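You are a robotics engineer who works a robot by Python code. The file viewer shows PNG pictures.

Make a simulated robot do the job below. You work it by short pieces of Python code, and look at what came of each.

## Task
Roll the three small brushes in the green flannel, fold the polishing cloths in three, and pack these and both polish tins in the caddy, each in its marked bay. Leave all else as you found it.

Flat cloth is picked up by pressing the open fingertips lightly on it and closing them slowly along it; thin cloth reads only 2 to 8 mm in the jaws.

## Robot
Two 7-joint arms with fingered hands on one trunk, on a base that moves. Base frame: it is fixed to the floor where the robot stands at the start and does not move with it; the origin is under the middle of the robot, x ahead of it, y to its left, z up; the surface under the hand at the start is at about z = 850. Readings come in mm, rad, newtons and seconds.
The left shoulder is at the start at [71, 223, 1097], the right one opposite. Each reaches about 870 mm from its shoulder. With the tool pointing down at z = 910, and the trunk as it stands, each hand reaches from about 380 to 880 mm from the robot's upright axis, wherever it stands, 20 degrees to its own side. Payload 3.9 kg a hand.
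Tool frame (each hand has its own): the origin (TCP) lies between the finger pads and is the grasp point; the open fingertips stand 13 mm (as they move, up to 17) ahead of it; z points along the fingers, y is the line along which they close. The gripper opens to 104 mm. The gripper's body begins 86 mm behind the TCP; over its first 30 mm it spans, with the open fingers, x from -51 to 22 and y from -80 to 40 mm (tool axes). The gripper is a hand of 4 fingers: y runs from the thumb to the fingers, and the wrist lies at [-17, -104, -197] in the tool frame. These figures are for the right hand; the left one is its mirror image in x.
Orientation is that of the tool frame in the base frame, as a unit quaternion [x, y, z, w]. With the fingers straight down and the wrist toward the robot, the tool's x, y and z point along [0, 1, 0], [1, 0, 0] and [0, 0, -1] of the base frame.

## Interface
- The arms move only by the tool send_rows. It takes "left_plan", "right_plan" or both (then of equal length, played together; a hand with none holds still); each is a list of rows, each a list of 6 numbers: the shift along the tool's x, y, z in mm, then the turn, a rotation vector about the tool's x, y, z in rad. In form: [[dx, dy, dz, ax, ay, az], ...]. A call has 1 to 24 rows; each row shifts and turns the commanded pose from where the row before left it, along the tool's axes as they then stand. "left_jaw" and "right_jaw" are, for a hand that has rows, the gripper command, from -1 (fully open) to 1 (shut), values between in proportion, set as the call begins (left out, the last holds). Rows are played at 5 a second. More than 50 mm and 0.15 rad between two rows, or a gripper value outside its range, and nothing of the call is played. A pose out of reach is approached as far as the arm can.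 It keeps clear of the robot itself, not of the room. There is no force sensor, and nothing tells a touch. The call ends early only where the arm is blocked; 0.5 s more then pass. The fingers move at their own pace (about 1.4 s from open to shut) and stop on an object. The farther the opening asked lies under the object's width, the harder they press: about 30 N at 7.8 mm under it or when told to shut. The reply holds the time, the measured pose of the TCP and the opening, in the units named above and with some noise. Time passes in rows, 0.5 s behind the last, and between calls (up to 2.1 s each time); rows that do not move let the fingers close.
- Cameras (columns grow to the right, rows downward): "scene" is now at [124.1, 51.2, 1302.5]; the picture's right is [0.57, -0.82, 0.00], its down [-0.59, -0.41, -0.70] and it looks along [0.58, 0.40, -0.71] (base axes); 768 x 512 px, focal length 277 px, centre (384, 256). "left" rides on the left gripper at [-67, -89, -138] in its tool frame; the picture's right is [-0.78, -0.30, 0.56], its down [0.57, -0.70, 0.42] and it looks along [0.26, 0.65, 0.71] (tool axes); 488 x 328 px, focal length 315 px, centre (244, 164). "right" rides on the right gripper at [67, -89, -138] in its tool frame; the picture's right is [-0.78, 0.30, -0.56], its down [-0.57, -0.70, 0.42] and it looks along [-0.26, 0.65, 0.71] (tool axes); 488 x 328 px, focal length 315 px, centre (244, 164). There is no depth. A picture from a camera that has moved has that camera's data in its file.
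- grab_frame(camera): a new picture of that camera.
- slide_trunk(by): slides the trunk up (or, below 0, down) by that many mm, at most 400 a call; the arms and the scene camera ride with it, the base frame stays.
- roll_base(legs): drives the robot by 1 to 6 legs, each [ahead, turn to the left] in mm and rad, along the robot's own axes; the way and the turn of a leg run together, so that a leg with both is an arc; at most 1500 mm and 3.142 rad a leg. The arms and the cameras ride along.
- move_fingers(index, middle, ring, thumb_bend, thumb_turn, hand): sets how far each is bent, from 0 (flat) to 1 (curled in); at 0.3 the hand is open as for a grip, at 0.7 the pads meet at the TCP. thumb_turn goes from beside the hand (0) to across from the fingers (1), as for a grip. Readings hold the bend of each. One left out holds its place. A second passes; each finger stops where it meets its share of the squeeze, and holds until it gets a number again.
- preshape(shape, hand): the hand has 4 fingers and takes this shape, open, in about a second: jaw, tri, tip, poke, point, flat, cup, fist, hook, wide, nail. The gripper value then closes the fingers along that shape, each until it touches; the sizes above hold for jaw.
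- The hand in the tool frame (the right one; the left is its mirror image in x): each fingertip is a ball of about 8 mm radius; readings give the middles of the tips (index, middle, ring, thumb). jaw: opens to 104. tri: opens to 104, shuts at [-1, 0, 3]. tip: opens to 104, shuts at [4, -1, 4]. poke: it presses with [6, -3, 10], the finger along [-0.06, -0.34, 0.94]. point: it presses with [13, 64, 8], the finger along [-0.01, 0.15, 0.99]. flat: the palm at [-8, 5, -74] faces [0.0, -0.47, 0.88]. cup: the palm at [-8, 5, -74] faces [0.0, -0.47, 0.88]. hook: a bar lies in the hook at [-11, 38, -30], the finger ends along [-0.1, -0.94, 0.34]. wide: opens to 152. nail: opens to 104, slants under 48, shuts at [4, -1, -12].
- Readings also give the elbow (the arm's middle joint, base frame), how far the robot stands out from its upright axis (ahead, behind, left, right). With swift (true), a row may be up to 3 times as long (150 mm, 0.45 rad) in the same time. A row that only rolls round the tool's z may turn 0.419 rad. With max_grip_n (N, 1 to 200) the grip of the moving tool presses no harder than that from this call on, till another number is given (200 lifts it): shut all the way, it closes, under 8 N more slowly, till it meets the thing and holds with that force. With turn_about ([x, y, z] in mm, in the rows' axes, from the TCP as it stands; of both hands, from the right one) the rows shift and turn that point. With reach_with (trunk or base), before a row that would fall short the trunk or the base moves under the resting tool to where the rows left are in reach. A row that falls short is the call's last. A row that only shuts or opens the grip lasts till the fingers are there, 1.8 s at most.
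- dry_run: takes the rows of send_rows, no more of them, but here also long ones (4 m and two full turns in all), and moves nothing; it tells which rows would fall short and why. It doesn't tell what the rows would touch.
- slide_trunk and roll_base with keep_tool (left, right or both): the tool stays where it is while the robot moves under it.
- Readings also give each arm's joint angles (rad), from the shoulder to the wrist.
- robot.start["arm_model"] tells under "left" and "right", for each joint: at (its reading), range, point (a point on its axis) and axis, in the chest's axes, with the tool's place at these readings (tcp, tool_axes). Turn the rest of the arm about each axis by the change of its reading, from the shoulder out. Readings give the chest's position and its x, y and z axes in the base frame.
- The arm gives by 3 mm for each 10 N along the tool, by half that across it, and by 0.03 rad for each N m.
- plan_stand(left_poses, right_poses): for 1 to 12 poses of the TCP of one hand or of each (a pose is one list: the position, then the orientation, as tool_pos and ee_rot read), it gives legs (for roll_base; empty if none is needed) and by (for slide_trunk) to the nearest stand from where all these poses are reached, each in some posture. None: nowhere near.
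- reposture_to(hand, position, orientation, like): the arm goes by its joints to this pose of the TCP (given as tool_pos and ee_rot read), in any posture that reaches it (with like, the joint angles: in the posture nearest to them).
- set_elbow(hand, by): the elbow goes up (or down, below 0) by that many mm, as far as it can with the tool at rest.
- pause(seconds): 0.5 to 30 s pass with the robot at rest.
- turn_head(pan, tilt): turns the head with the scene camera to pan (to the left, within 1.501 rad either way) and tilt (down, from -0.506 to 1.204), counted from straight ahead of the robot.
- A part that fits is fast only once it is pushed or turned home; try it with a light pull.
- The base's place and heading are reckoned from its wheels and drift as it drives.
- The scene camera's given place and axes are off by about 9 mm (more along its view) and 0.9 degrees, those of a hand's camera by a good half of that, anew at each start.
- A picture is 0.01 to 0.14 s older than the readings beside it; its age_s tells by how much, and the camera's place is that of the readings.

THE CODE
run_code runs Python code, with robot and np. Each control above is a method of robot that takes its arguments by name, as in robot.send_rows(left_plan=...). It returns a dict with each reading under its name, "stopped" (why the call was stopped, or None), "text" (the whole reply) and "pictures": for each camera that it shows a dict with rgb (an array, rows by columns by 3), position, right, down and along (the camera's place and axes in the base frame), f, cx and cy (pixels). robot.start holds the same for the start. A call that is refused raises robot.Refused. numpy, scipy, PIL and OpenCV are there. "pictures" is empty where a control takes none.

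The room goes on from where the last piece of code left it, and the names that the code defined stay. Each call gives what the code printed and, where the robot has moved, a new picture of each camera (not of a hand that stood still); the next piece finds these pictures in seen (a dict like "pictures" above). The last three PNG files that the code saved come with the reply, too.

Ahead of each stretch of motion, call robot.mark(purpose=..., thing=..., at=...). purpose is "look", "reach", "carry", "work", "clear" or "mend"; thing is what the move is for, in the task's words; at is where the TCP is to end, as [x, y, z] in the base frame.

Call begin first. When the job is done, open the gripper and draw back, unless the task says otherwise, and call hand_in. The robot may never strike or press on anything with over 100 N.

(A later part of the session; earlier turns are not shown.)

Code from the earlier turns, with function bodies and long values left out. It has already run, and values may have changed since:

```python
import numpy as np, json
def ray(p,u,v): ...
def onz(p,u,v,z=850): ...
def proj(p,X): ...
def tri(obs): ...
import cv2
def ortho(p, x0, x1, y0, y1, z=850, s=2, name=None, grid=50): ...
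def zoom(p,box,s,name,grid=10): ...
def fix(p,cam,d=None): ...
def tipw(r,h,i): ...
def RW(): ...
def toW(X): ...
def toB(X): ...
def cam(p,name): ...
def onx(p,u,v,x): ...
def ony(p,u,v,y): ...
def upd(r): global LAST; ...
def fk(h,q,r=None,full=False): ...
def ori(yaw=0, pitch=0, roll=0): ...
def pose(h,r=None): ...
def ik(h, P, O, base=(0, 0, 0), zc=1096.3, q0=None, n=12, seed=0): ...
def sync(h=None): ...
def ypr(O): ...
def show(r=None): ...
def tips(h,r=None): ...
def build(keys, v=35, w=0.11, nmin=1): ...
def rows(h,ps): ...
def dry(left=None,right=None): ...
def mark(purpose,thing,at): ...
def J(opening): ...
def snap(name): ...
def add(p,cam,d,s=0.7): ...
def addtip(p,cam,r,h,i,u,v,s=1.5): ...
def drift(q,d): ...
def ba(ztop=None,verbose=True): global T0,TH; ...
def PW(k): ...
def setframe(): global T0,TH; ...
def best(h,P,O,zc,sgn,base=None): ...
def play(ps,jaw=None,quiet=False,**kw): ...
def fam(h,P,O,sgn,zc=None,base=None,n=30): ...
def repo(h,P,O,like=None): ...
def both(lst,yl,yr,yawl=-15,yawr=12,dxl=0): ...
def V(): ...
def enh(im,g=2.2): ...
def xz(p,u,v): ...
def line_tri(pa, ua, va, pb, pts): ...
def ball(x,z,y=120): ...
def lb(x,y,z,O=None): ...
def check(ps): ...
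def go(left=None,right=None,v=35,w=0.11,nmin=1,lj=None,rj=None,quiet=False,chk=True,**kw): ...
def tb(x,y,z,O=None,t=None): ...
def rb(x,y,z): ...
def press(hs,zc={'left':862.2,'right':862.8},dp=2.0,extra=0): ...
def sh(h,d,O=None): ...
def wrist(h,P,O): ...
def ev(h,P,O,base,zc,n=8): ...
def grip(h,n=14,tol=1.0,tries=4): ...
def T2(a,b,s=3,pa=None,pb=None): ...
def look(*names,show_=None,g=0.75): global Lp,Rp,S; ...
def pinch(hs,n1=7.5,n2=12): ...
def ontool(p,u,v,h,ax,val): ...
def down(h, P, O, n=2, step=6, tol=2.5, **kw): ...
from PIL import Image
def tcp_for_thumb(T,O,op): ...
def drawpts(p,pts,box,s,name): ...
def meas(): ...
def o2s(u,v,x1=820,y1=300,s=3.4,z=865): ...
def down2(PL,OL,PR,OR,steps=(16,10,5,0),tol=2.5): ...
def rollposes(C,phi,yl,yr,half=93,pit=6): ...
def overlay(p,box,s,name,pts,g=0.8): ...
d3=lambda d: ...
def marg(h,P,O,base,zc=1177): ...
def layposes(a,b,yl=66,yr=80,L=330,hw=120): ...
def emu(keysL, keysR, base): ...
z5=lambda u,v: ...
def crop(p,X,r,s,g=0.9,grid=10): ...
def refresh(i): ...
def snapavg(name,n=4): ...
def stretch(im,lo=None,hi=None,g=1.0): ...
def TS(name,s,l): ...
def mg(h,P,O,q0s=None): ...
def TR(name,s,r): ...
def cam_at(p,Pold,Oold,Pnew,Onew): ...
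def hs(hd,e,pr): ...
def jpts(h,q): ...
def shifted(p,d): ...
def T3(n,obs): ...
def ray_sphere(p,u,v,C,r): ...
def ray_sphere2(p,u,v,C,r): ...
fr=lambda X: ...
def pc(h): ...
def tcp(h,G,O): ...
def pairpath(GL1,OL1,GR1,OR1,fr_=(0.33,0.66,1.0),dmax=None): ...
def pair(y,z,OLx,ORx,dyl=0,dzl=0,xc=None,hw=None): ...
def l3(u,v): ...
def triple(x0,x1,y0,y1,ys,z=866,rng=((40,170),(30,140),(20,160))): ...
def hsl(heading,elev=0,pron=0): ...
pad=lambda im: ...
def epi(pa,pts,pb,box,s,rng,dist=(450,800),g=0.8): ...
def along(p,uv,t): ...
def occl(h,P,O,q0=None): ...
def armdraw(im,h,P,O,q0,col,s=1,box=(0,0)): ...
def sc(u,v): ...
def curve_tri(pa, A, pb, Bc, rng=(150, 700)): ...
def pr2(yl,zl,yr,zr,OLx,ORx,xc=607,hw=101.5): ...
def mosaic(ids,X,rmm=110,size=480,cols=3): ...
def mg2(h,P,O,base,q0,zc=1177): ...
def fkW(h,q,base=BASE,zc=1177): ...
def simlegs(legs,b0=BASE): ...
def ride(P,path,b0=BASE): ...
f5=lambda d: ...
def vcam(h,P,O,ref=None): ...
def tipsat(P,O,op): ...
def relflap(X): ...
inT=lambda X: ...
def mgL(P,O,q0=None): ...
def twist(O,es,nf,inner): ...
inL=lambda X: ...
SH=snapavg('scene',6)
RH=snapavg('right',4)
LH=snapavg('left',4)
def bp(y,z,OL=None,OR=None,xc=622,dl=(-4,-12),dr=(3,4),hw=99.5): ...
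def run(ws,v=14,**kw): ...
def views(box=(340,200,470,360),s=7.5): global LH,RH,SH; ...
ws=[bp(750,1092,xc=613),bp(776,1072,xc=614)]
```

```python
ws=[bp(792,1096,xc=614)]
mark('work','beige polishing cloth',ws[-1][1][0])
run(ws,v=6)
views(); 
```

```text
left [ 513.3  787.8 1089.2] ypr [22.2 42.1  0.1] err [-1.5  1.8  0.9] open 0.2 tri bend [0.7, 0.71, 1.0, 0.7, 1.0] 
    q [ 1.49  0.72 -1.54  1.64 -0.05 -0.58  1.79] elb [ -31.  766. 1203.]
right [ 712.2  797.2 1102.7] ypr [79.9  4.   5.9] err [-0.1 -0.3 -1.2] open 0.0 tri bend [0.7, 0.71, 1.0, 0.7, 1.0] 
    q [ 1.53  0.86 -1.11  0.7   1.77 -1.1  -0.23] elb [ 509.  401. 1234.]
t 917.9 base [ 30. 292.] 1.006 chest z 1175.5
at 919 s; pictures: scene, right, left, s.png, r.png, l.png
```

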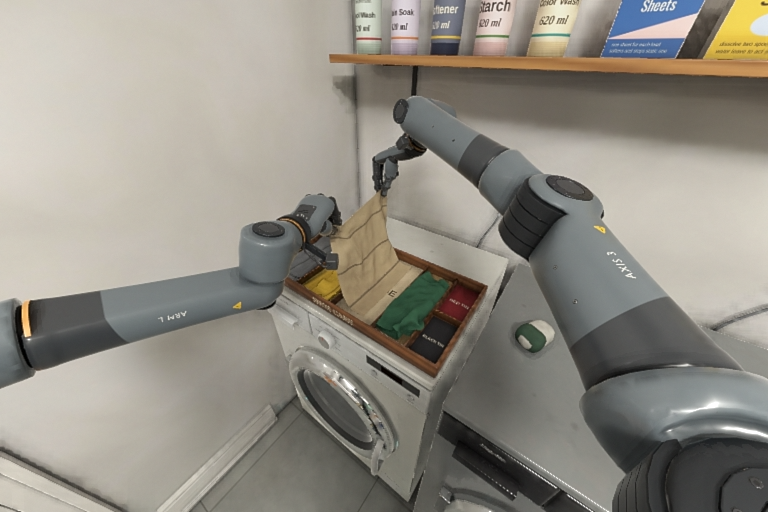

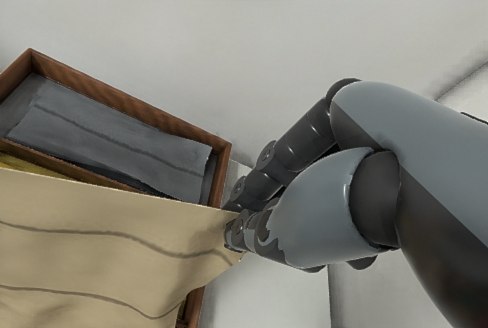

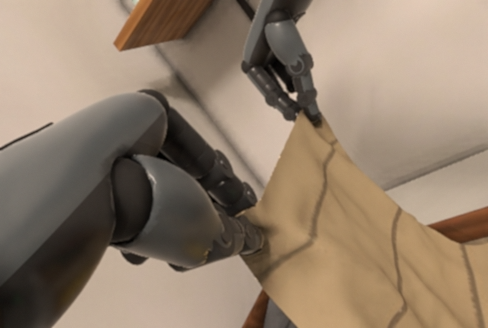

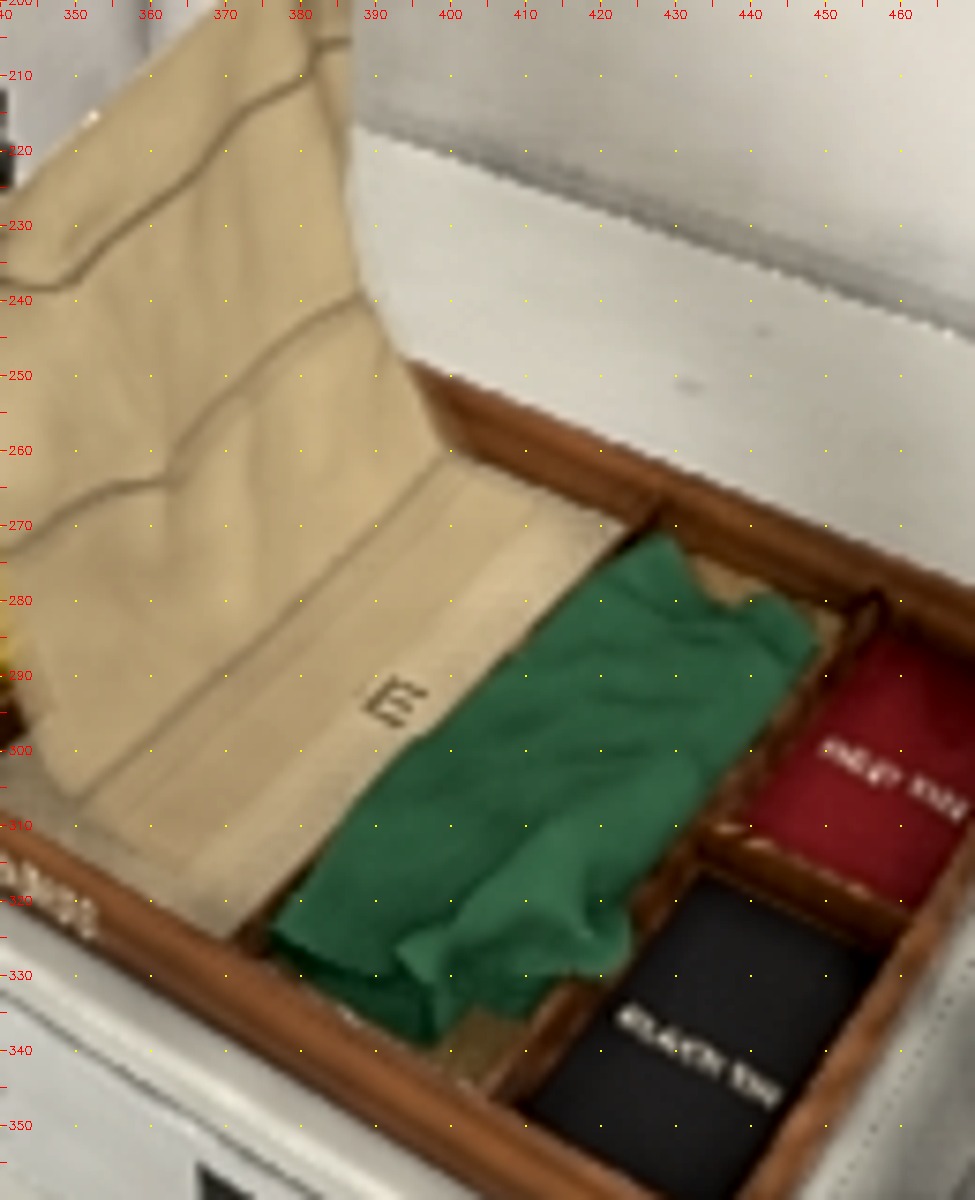

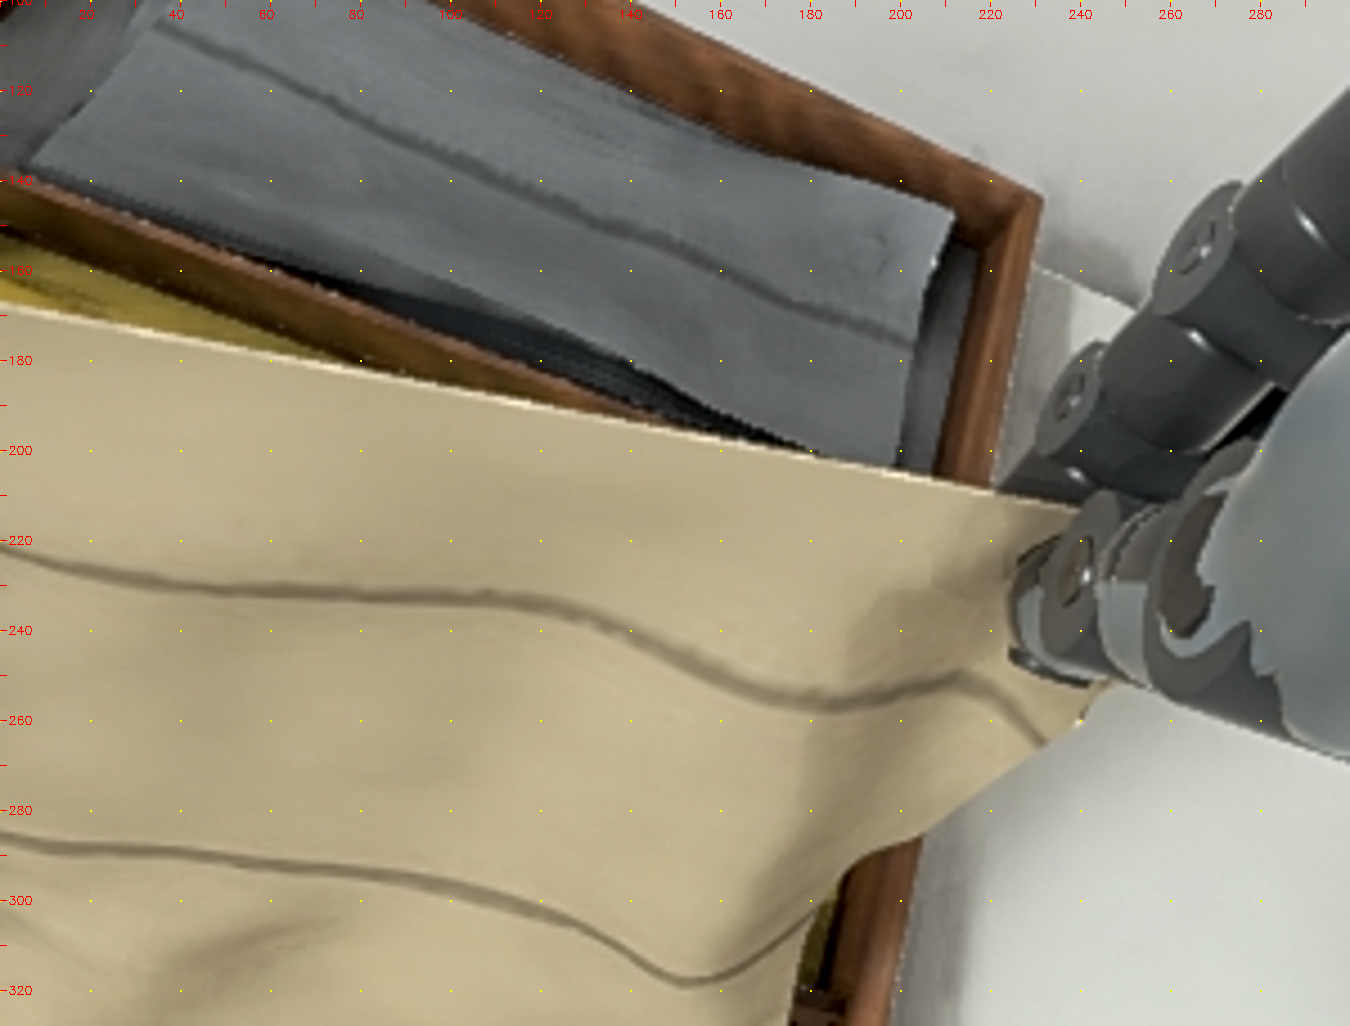

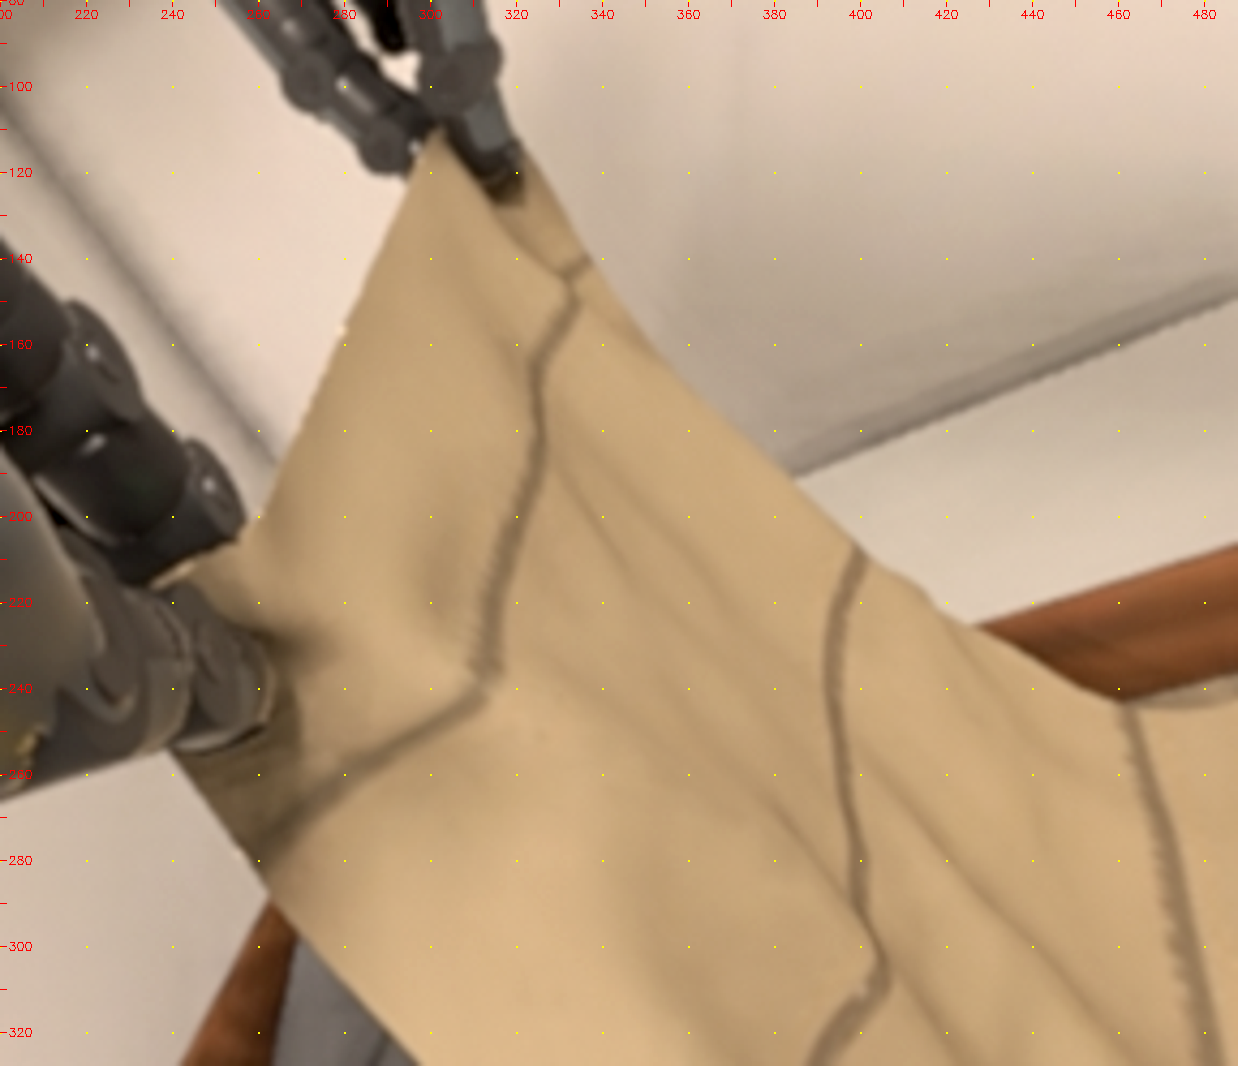

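```python
SH=snapavg('scene',12)
im=stretch(ortho(SH,460,790,640,820,z=862,s=4,grid=0),90,190)
im=np.ascontiguousarray(im)
for y in range(660,820,20):
    c=int((820-y)*4)
    for r in range(0,im.shape[0],40): cv2.line(im,(c,r),(c,r+5),(255,0,0),1)
    cv2.putText(im,str(y),(c+2,14),0,0.45,(255,0,0),1)
for x in range(475,790,25): cv2.putText(im,'-'+str(x),(0,int((790-x)*4)+4),0,0.45,(255,0,0),1)
Image.fromarray(im).save('o.png')
print(tri([(LH,462,244),(SH,400.5,260)]))
```

```text
(array([765.39001835, 761.14653367, 859.05167904]), [array([-0.7, -0.7]), array([-0. ,  0.3])])
at 919 s; pictures: o.png
```

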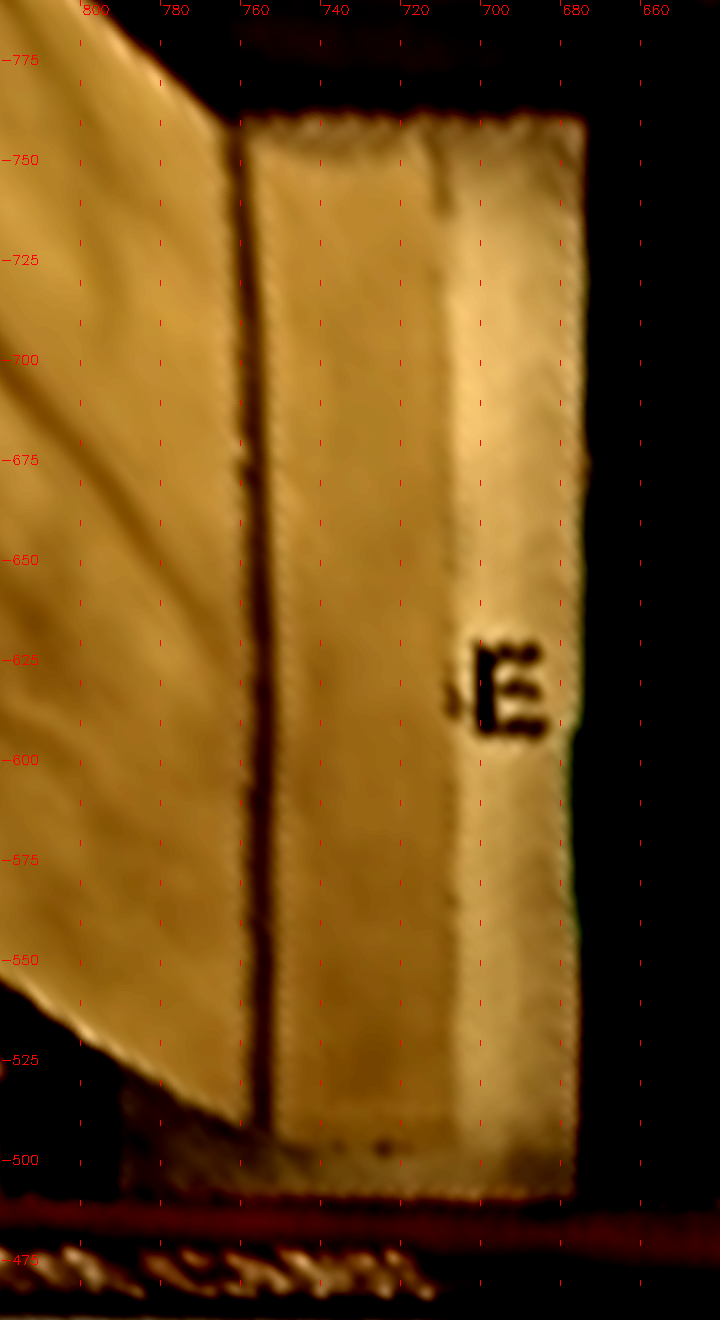

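```python
import time
def chain_sim(path,x0,ell=20.,mu=0.45,N=20,L=280.,speed=120.,rec=None):
    # 2-D heavy strip (mm), node 0 = pinch; floor z=861
    h=L/N; g=9810.; B=g*ell**3; dt=6e-5; x=x0.copy(); v=np.zeros_like(x); m=np.full(N+1,h); m[-1]=h/2
    ks=6e7*h/14; out=[]
    for tgt in path:
        a=x[0].copy(); T=np.linalg.norm(np.array(tgt)-a)/speed+0.25; n=int(T/dt); nm=max(1,int((T-0.25)/dt))
        for i in range(n):
            x[0]=a+(np.array(tgt)-a)*min(1,(i+1)/nm)
            d=np.diff(x,axis=0); l=np.hypot(d[:,0],d[:,1]); u=d/l[:,None]; F=np.zeros_like(x)
            f=(ks*(l-h))[:,None]*u; F[:-1]+=f; F[1:]-=f
            th=np.arctan2(u[:-1,0]*u[1:,1]-u[:-1,1]*u[1:,0],(u[:-1]*u[1:]).sum(1)); M=B/h*th
            nn=np.c_[-u[:,1],u[:,0]]/l[:,None]; Mm=np.r_[0,M]-np.r_[M,0]
            F[1:]-=Mm[:,None]*nn; F[:-1]+=Mm[:,None]*nn
            v+=dt*(F/m[:,None]+[0,-g]-6*v); v[0]=0
            v[1:-1]+=0.02*(v[:-2]+v[2:]-2*v[1:-1])
            c=x[:,1]+dt*v[:,1]<861
            dn=np.where(c,(861-x[:,1])/dt-v[:,1],0); v[:,1]+=dn; v[:,0]-=np.sign(v[:,0])*np.minimum(np.abs(v[:,0]),mu*dn)
            x[1:]+=dt*v[1:]
        out.append(x.copy())
    return out
def init(N=20,L=280.):
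    s=np.linspace(0,L,N+1); x=np.zeros((N+1,2)); x[0]=(792,1096)
    for i in range(1,N+1):
        ang=np.radians(np.interp(s[i],[0,200,245,280],[4,15,90,90])); x[i]=x[i-1]+L/N*np.array([-np.sin(ang),-np.cos(ang)])
    x[:,1]=np.maximum(x[:,1],861); return x
t0=time.time()
img=np.full((900,1400,3),255,np.uint8)
def drawc(x,k,col):
    pts_=np.c_[(820-x[:,0])*2.6+k*460,880-(x[:,1]-861)*2.6].astype(np.int32); cv2.polylines(img,[pts_],False,col,1,cv2.LINE_AA)
for k,ell in enumerate((14.,20.,27.)):
    o=chain_sim([(800,1096),(750,1112),(700,1116),(670,1112),(645,1108)],init(),ell=ell,speed=150)
    print(ell,[(round(x[0,0]),round(x[-1,0]),round(x[-3,0]),round(x[:,0][-8:].max())) for x in o])
    for j,x in enumerate(o): drawc(x,k,[(0,0,0),(255,0,0),(0,150,0),(0,0,255),(200,0,200)][j])
Image.fromarray(img).save('z.png'); print(time.time()-t0)
```

```text
14.0 [(800, 717, 745, 784), (750, 726, 754, 762), (700, 712, 738, 738), (670, 703, 727, 727), (645, 695, 714, 714)]
20.0 [(800, 715, 743, 783), (750, 722, 750, 763), (700, 708, 734, 737), (670, 699, 725, 725), (645, 690, 714, 714)]
27.0 [(800, 712, 740, 782), (750, 718, 745, 762), (700, 713, 738, 744), (670, 710, 734, 737), (645, 710, 730, 730)]
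21.097740411758423
at 919 s; pictures: z.png
```

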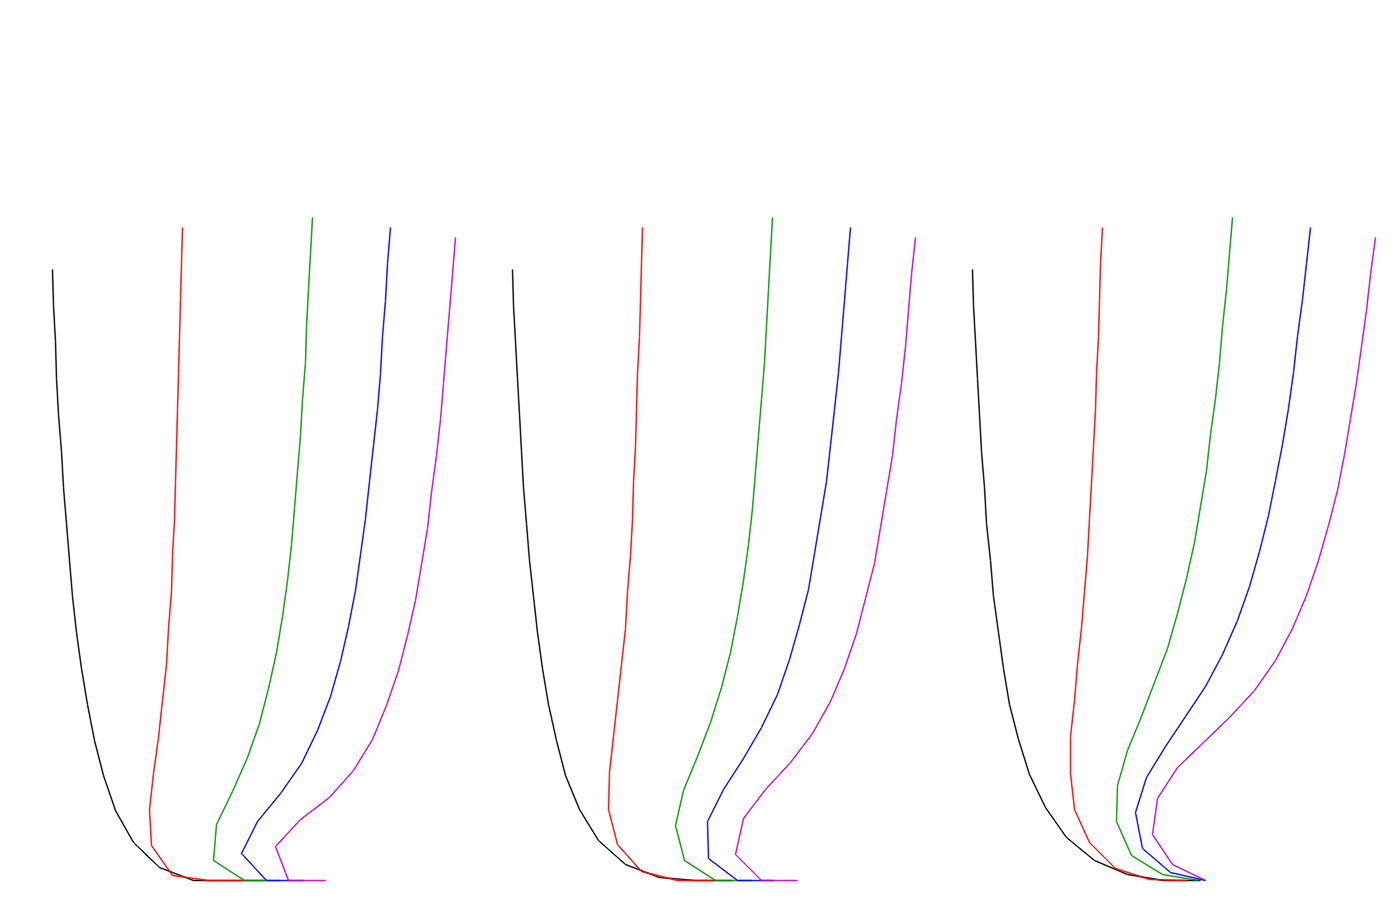

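```python
img=np.full((900,1400,3),255,np.uint8)
for k,(ell,N) in enumerate(((16.,14),(20.,20),(27.,14))):
    for z in (1098,1106,1120):
        o=chain_sim([(792,1096),(745,min(z,1104)),(700,z),(660,z),(630,z-3)],init(N),ell=ell,N=N,speed=130)
        print(ell,N,z,[(round(x[0,0]),round(x[-1,0])) for x in o])
        drawc(o[-1],k,{1098:(0,0,0),1106:(255,0,0),1120:(0,150,0)}[z])
    cv2.rectangle(img,(int((820-660)*2.6+k*460),int(880-28*2.6)),(int((820-640)*2.6+k*460),880),(0,120,0),1)
Image.fromarray(img).save('z.png')
```

```text
16.0 14 1098 [(792, 710), (745, 713), (700, 704), (660, 678), (630, 661)]
16.0 14 1106 [(792, 710), (745, 715), (700, 706), (660, 685), (630, 674)]
16.0 14 1120 [(792, 710), (745, 715), (700, 686), (660, 660), (630, 644)]
20.0 20 1098 [(792, 706), (745, 709), (700, 709), (660, 695), (630, 686)]
20.0 20 1106 [(792, 706), (745, 710), (700, 709), (660, 694), (630, 683)]
20.0 20 1120 [(792, 706), (745, 710), (700, 697), (660, 683), (630, 675)]
27.0 14 1098 [(792, 705), (745, 708), (700, 705), (660, 688), (630, 676)]
27.0 14 1106 [(792, 705), (745, 709), (700, 701), (660, 677), (630, 663)]
27.0 14 1120 [(792, 705), (745, 709), (700, 704), (660, 703), (630, 703)]
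at 919 s; pictures: z.png
```

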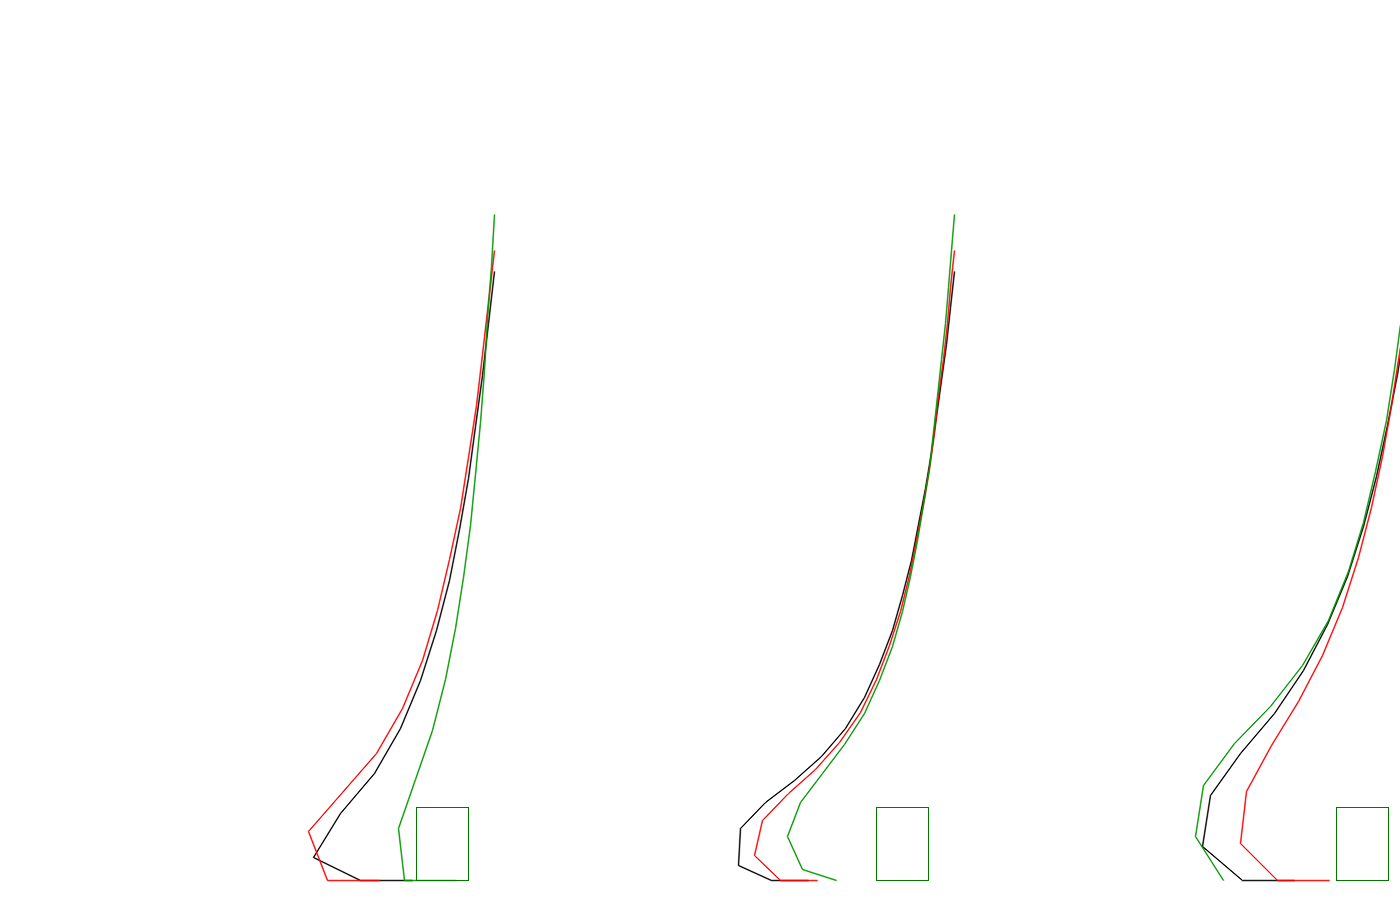

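```python
ws=[bp(745,1102,xc=612),bp(648,1102,xc=608)]
mark('mend','beige polishing cloth',ws[-1][1][0])
run(ws,v=16)
def bayview(p,name='o.png',rng=(90,190),z=862):
    im=np.ascontiguousarray(stretch(ortho(p,460,790,640,820,z=z,s=3.5,grid=0),*rng))
    for y in range(660,820,20):
        c=int((820-y)*3.5)
        for r in range(0,im.shape[0],40): cv2.line(im,(c,r),(c,r+4),(255,0,0),1)
        cv2.putText(im,str(y),(c+2,14),0,0.45,(255,0,0),1)
    for x in range(475,790,25): cv2.putText(im,'-'+str(x),(0,int((790-x)*3.5)+4),0,0.45,(255,0,0),1)
    if name: Image.fromarray(im).save(name)
    return im
views()
```

```text
left [ 508.1  640.7 1094.1] ypr [22.2 42.1  0.1] err [-0.7 -1.3 -0.2] open 0.2 tri bend [0.7, 0.71, 1.0, 0.7, 1.0] 
    q [ 1.56  0.59 -1.56  1.91  0.01 -0.98  1.79] elb [  11.  754. 1210.]
right [ 705.6  653.4 1109.5] ypr [79.9  4.1  5.9] err [-0.7 -0.1 -0.4] open 0.0 tri bend [0.7, 0.71, 1.0, 0.7, 1.0] 
    q [ 1.34  1.48 -1.12  1.48  1.9  -1.   -0.06] elb [ 551.  224. 1254.]
t 921.2 base [ 30. 292.] 1.006 chest z 1178.2
at 922 s; pictures: scene, right, left, s.png, r.png, l.png
```

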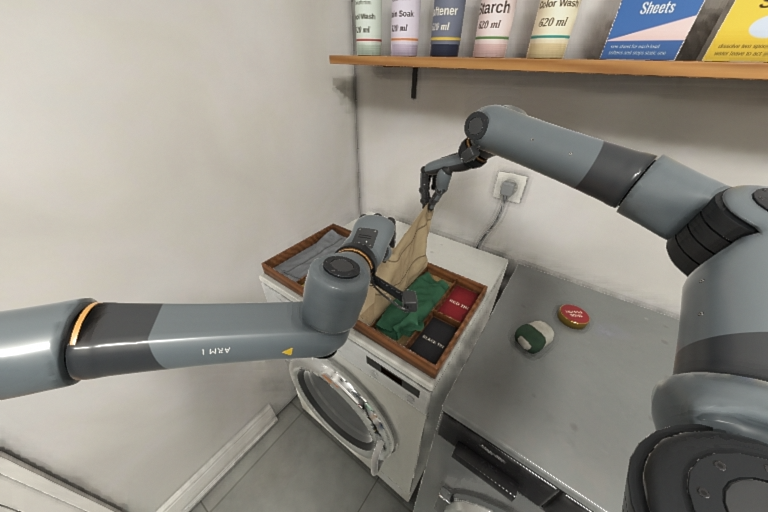

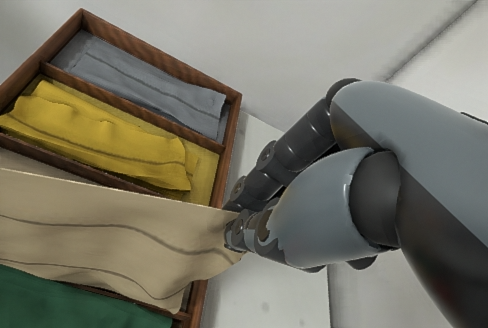

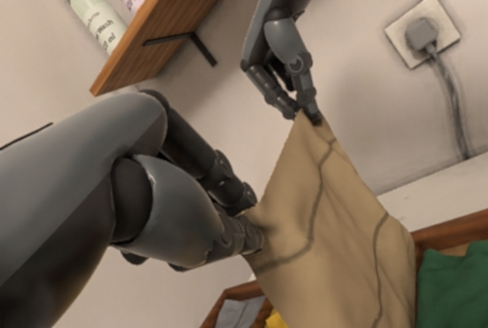

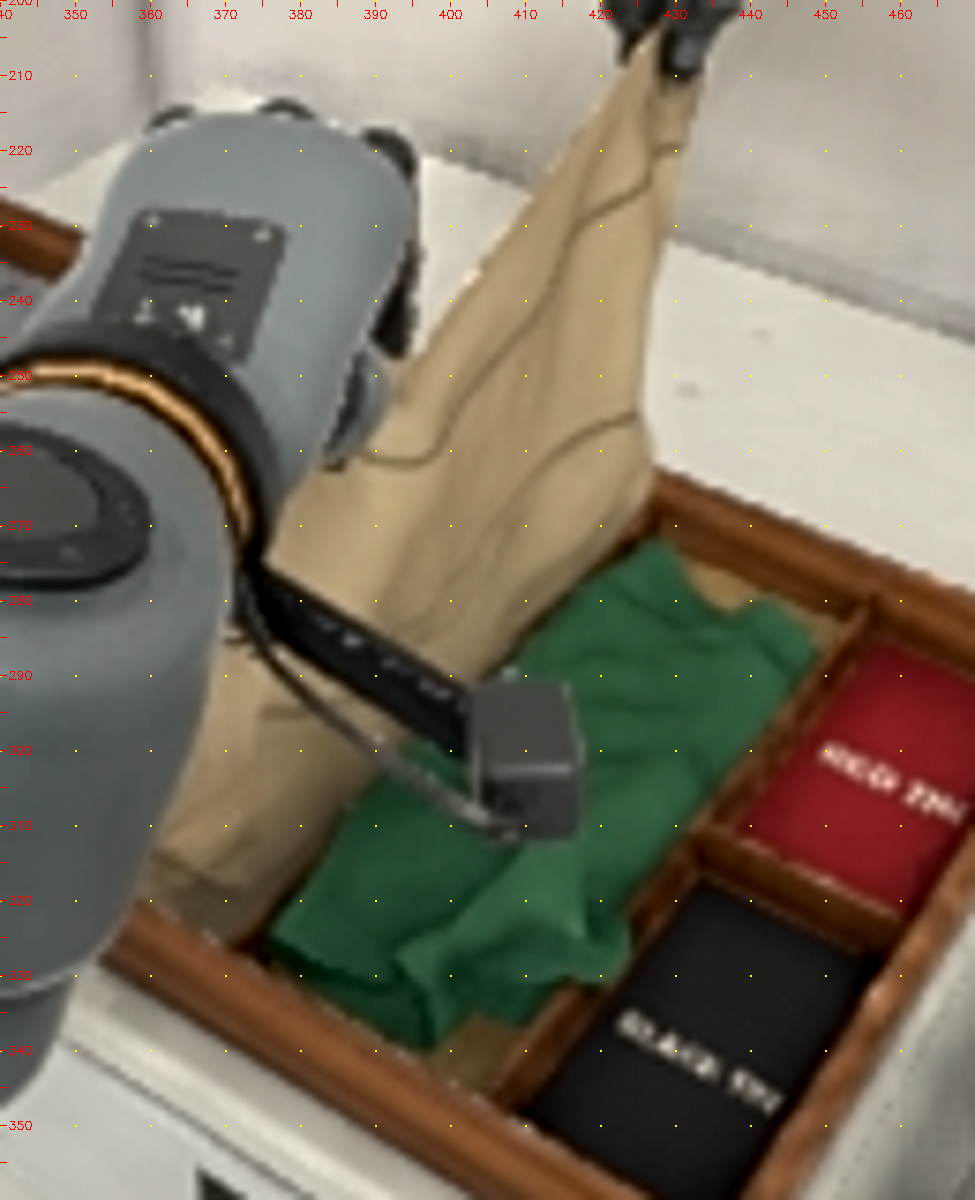

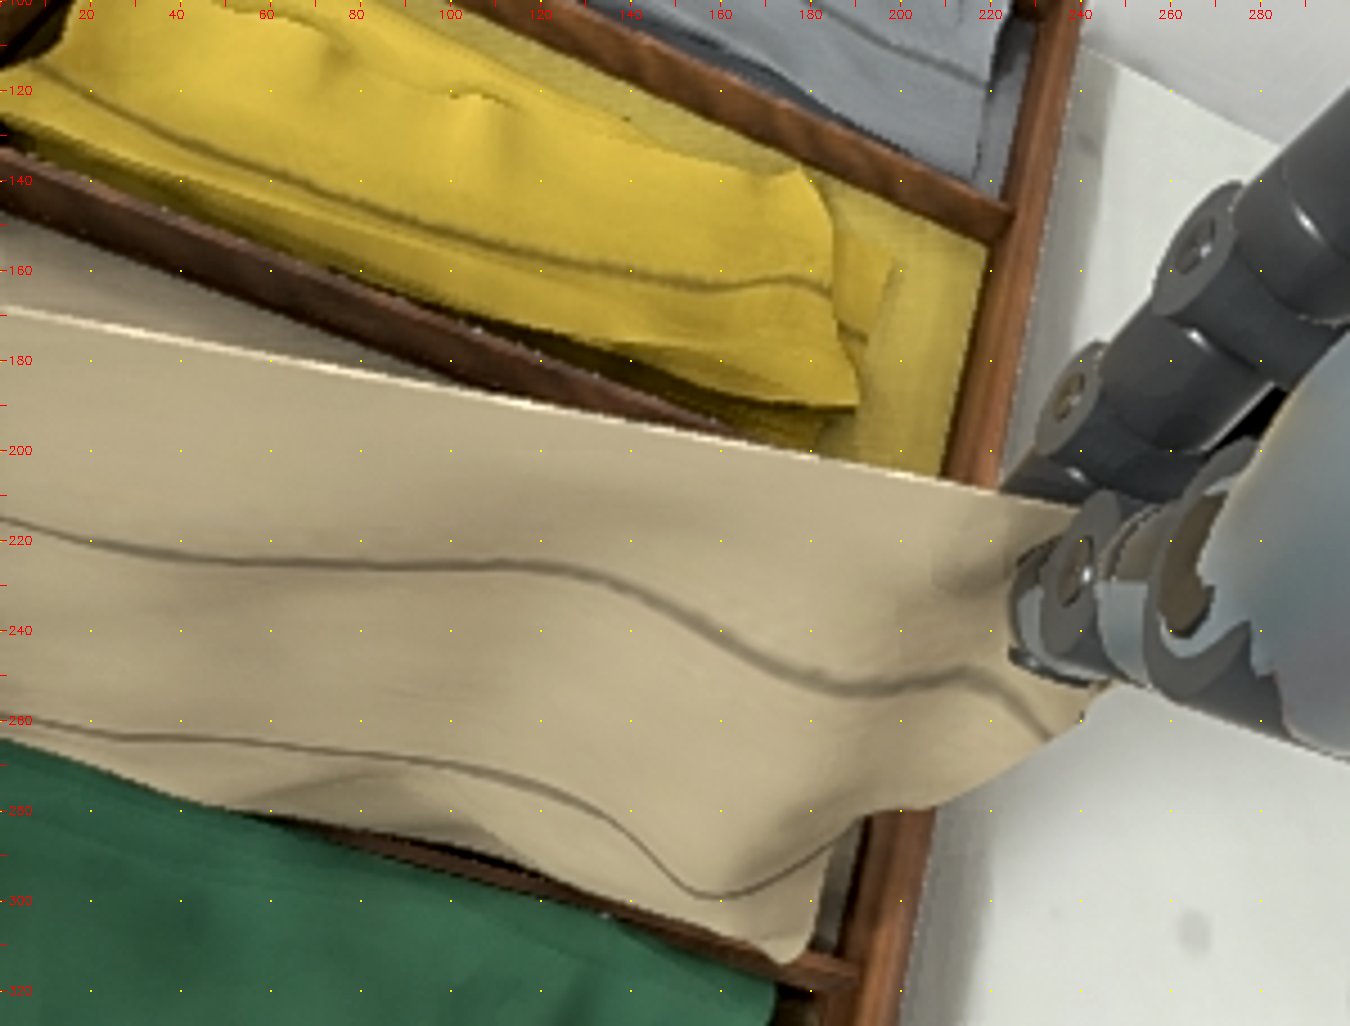

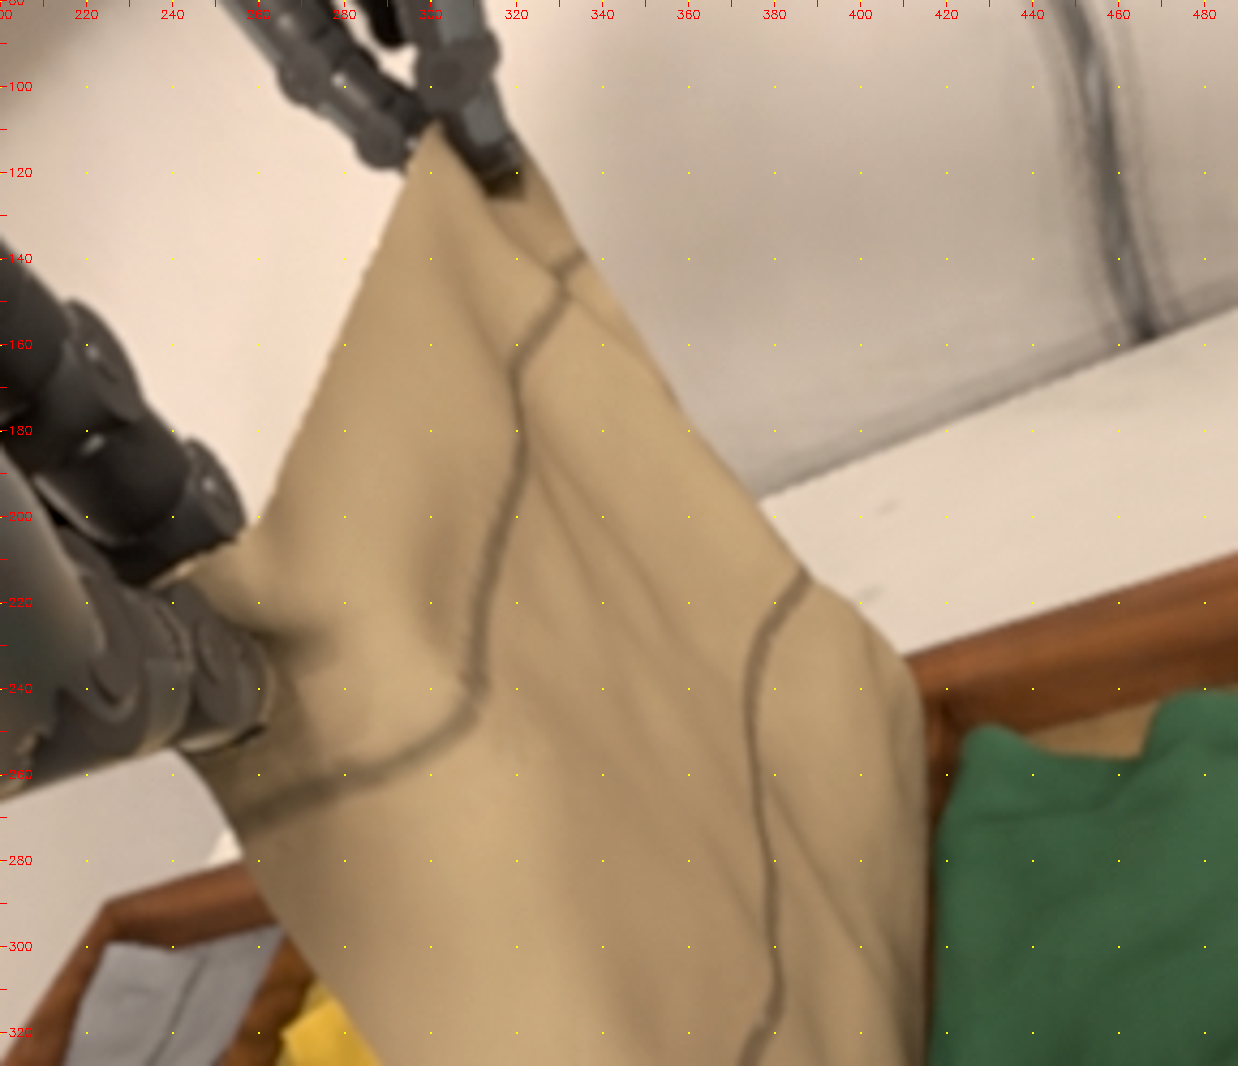

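```python
SH=snapavg('scene',14)
a=stretch(zoom(SH,(350,280,410,335),14,None,grid=5),40,170,1.0)
Image.fromarray(a).save('s.png'); bayview(SH,rng=(40,170)); print(onz(SH,373,318.5,862))
```

```text
[514.61212878 683.87496342 862.        ]
at 922 s; pictures: s.png, o.png
```

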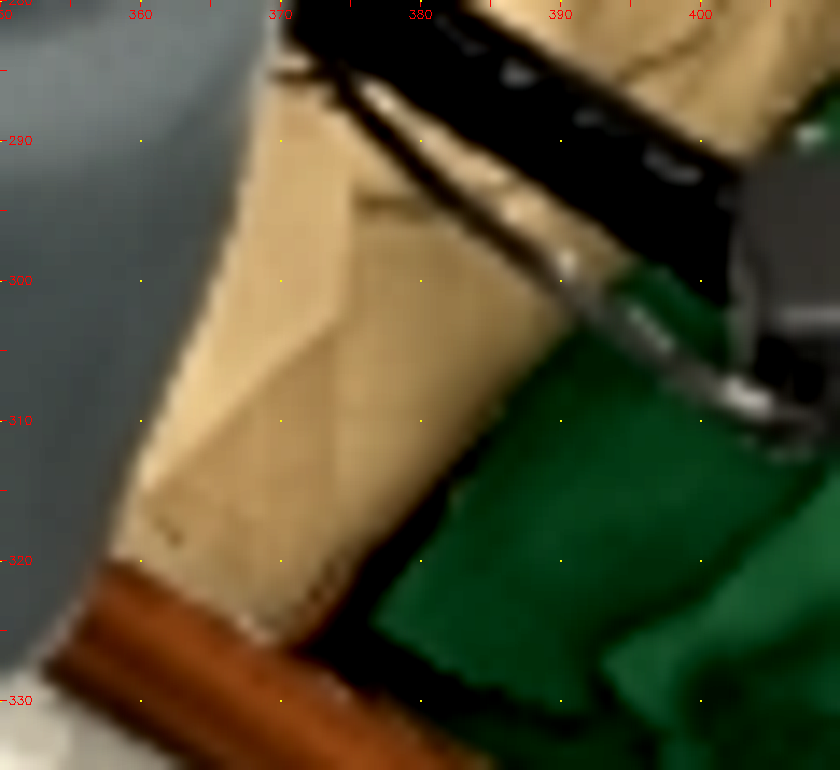

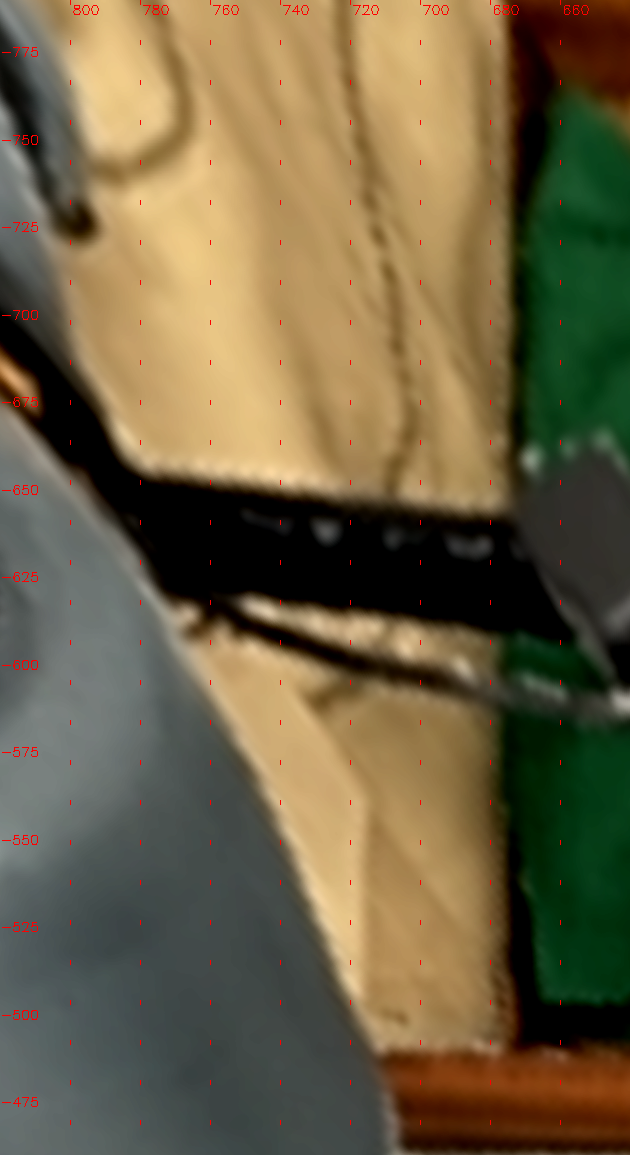

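```python
ws=[bp(630,1130,xc=608)]
mark('mend','beige polishing cloth',ws[-1][1][0])
run(ws,v=7)
views(); SH=snapavg('scene',10); Image.fromarray(stretch(zoom(SH,(350,250,440,340),11,None,grid=5),30,180,1.0)).save('s.png')
```

```text
left [ 506.9  624.4 1122.6] ypr [22.2 42.1  0.1] err [-1.9  0.4  0.3] open 0.2 tri bend [0.7, 0.71, 1.0, 0.7, 1.0] 
    q [ 1.62  0.58 -1.53  1.95  0.1  -1.03  1.77] elb [  12.  749. 1228.]
right [ 704.9  636.2 1136.4] ypr [79.9  4.   5.9] err [-1.4  0.7 -1.5] open 0.0 tri bend [0.7, 0.71, 1.0, 0.7, 1.0] 
    q [ 1.36  1.53 -1.09  1.5   1.93 -1.06 -0.07] elb [ 547.  215. 1258.]
t 923.8 base [ 30. 292.] 1.006 chest z 1178.0
at 924 s; pictures: scene, right, left, r.png, l.png, s.png
```

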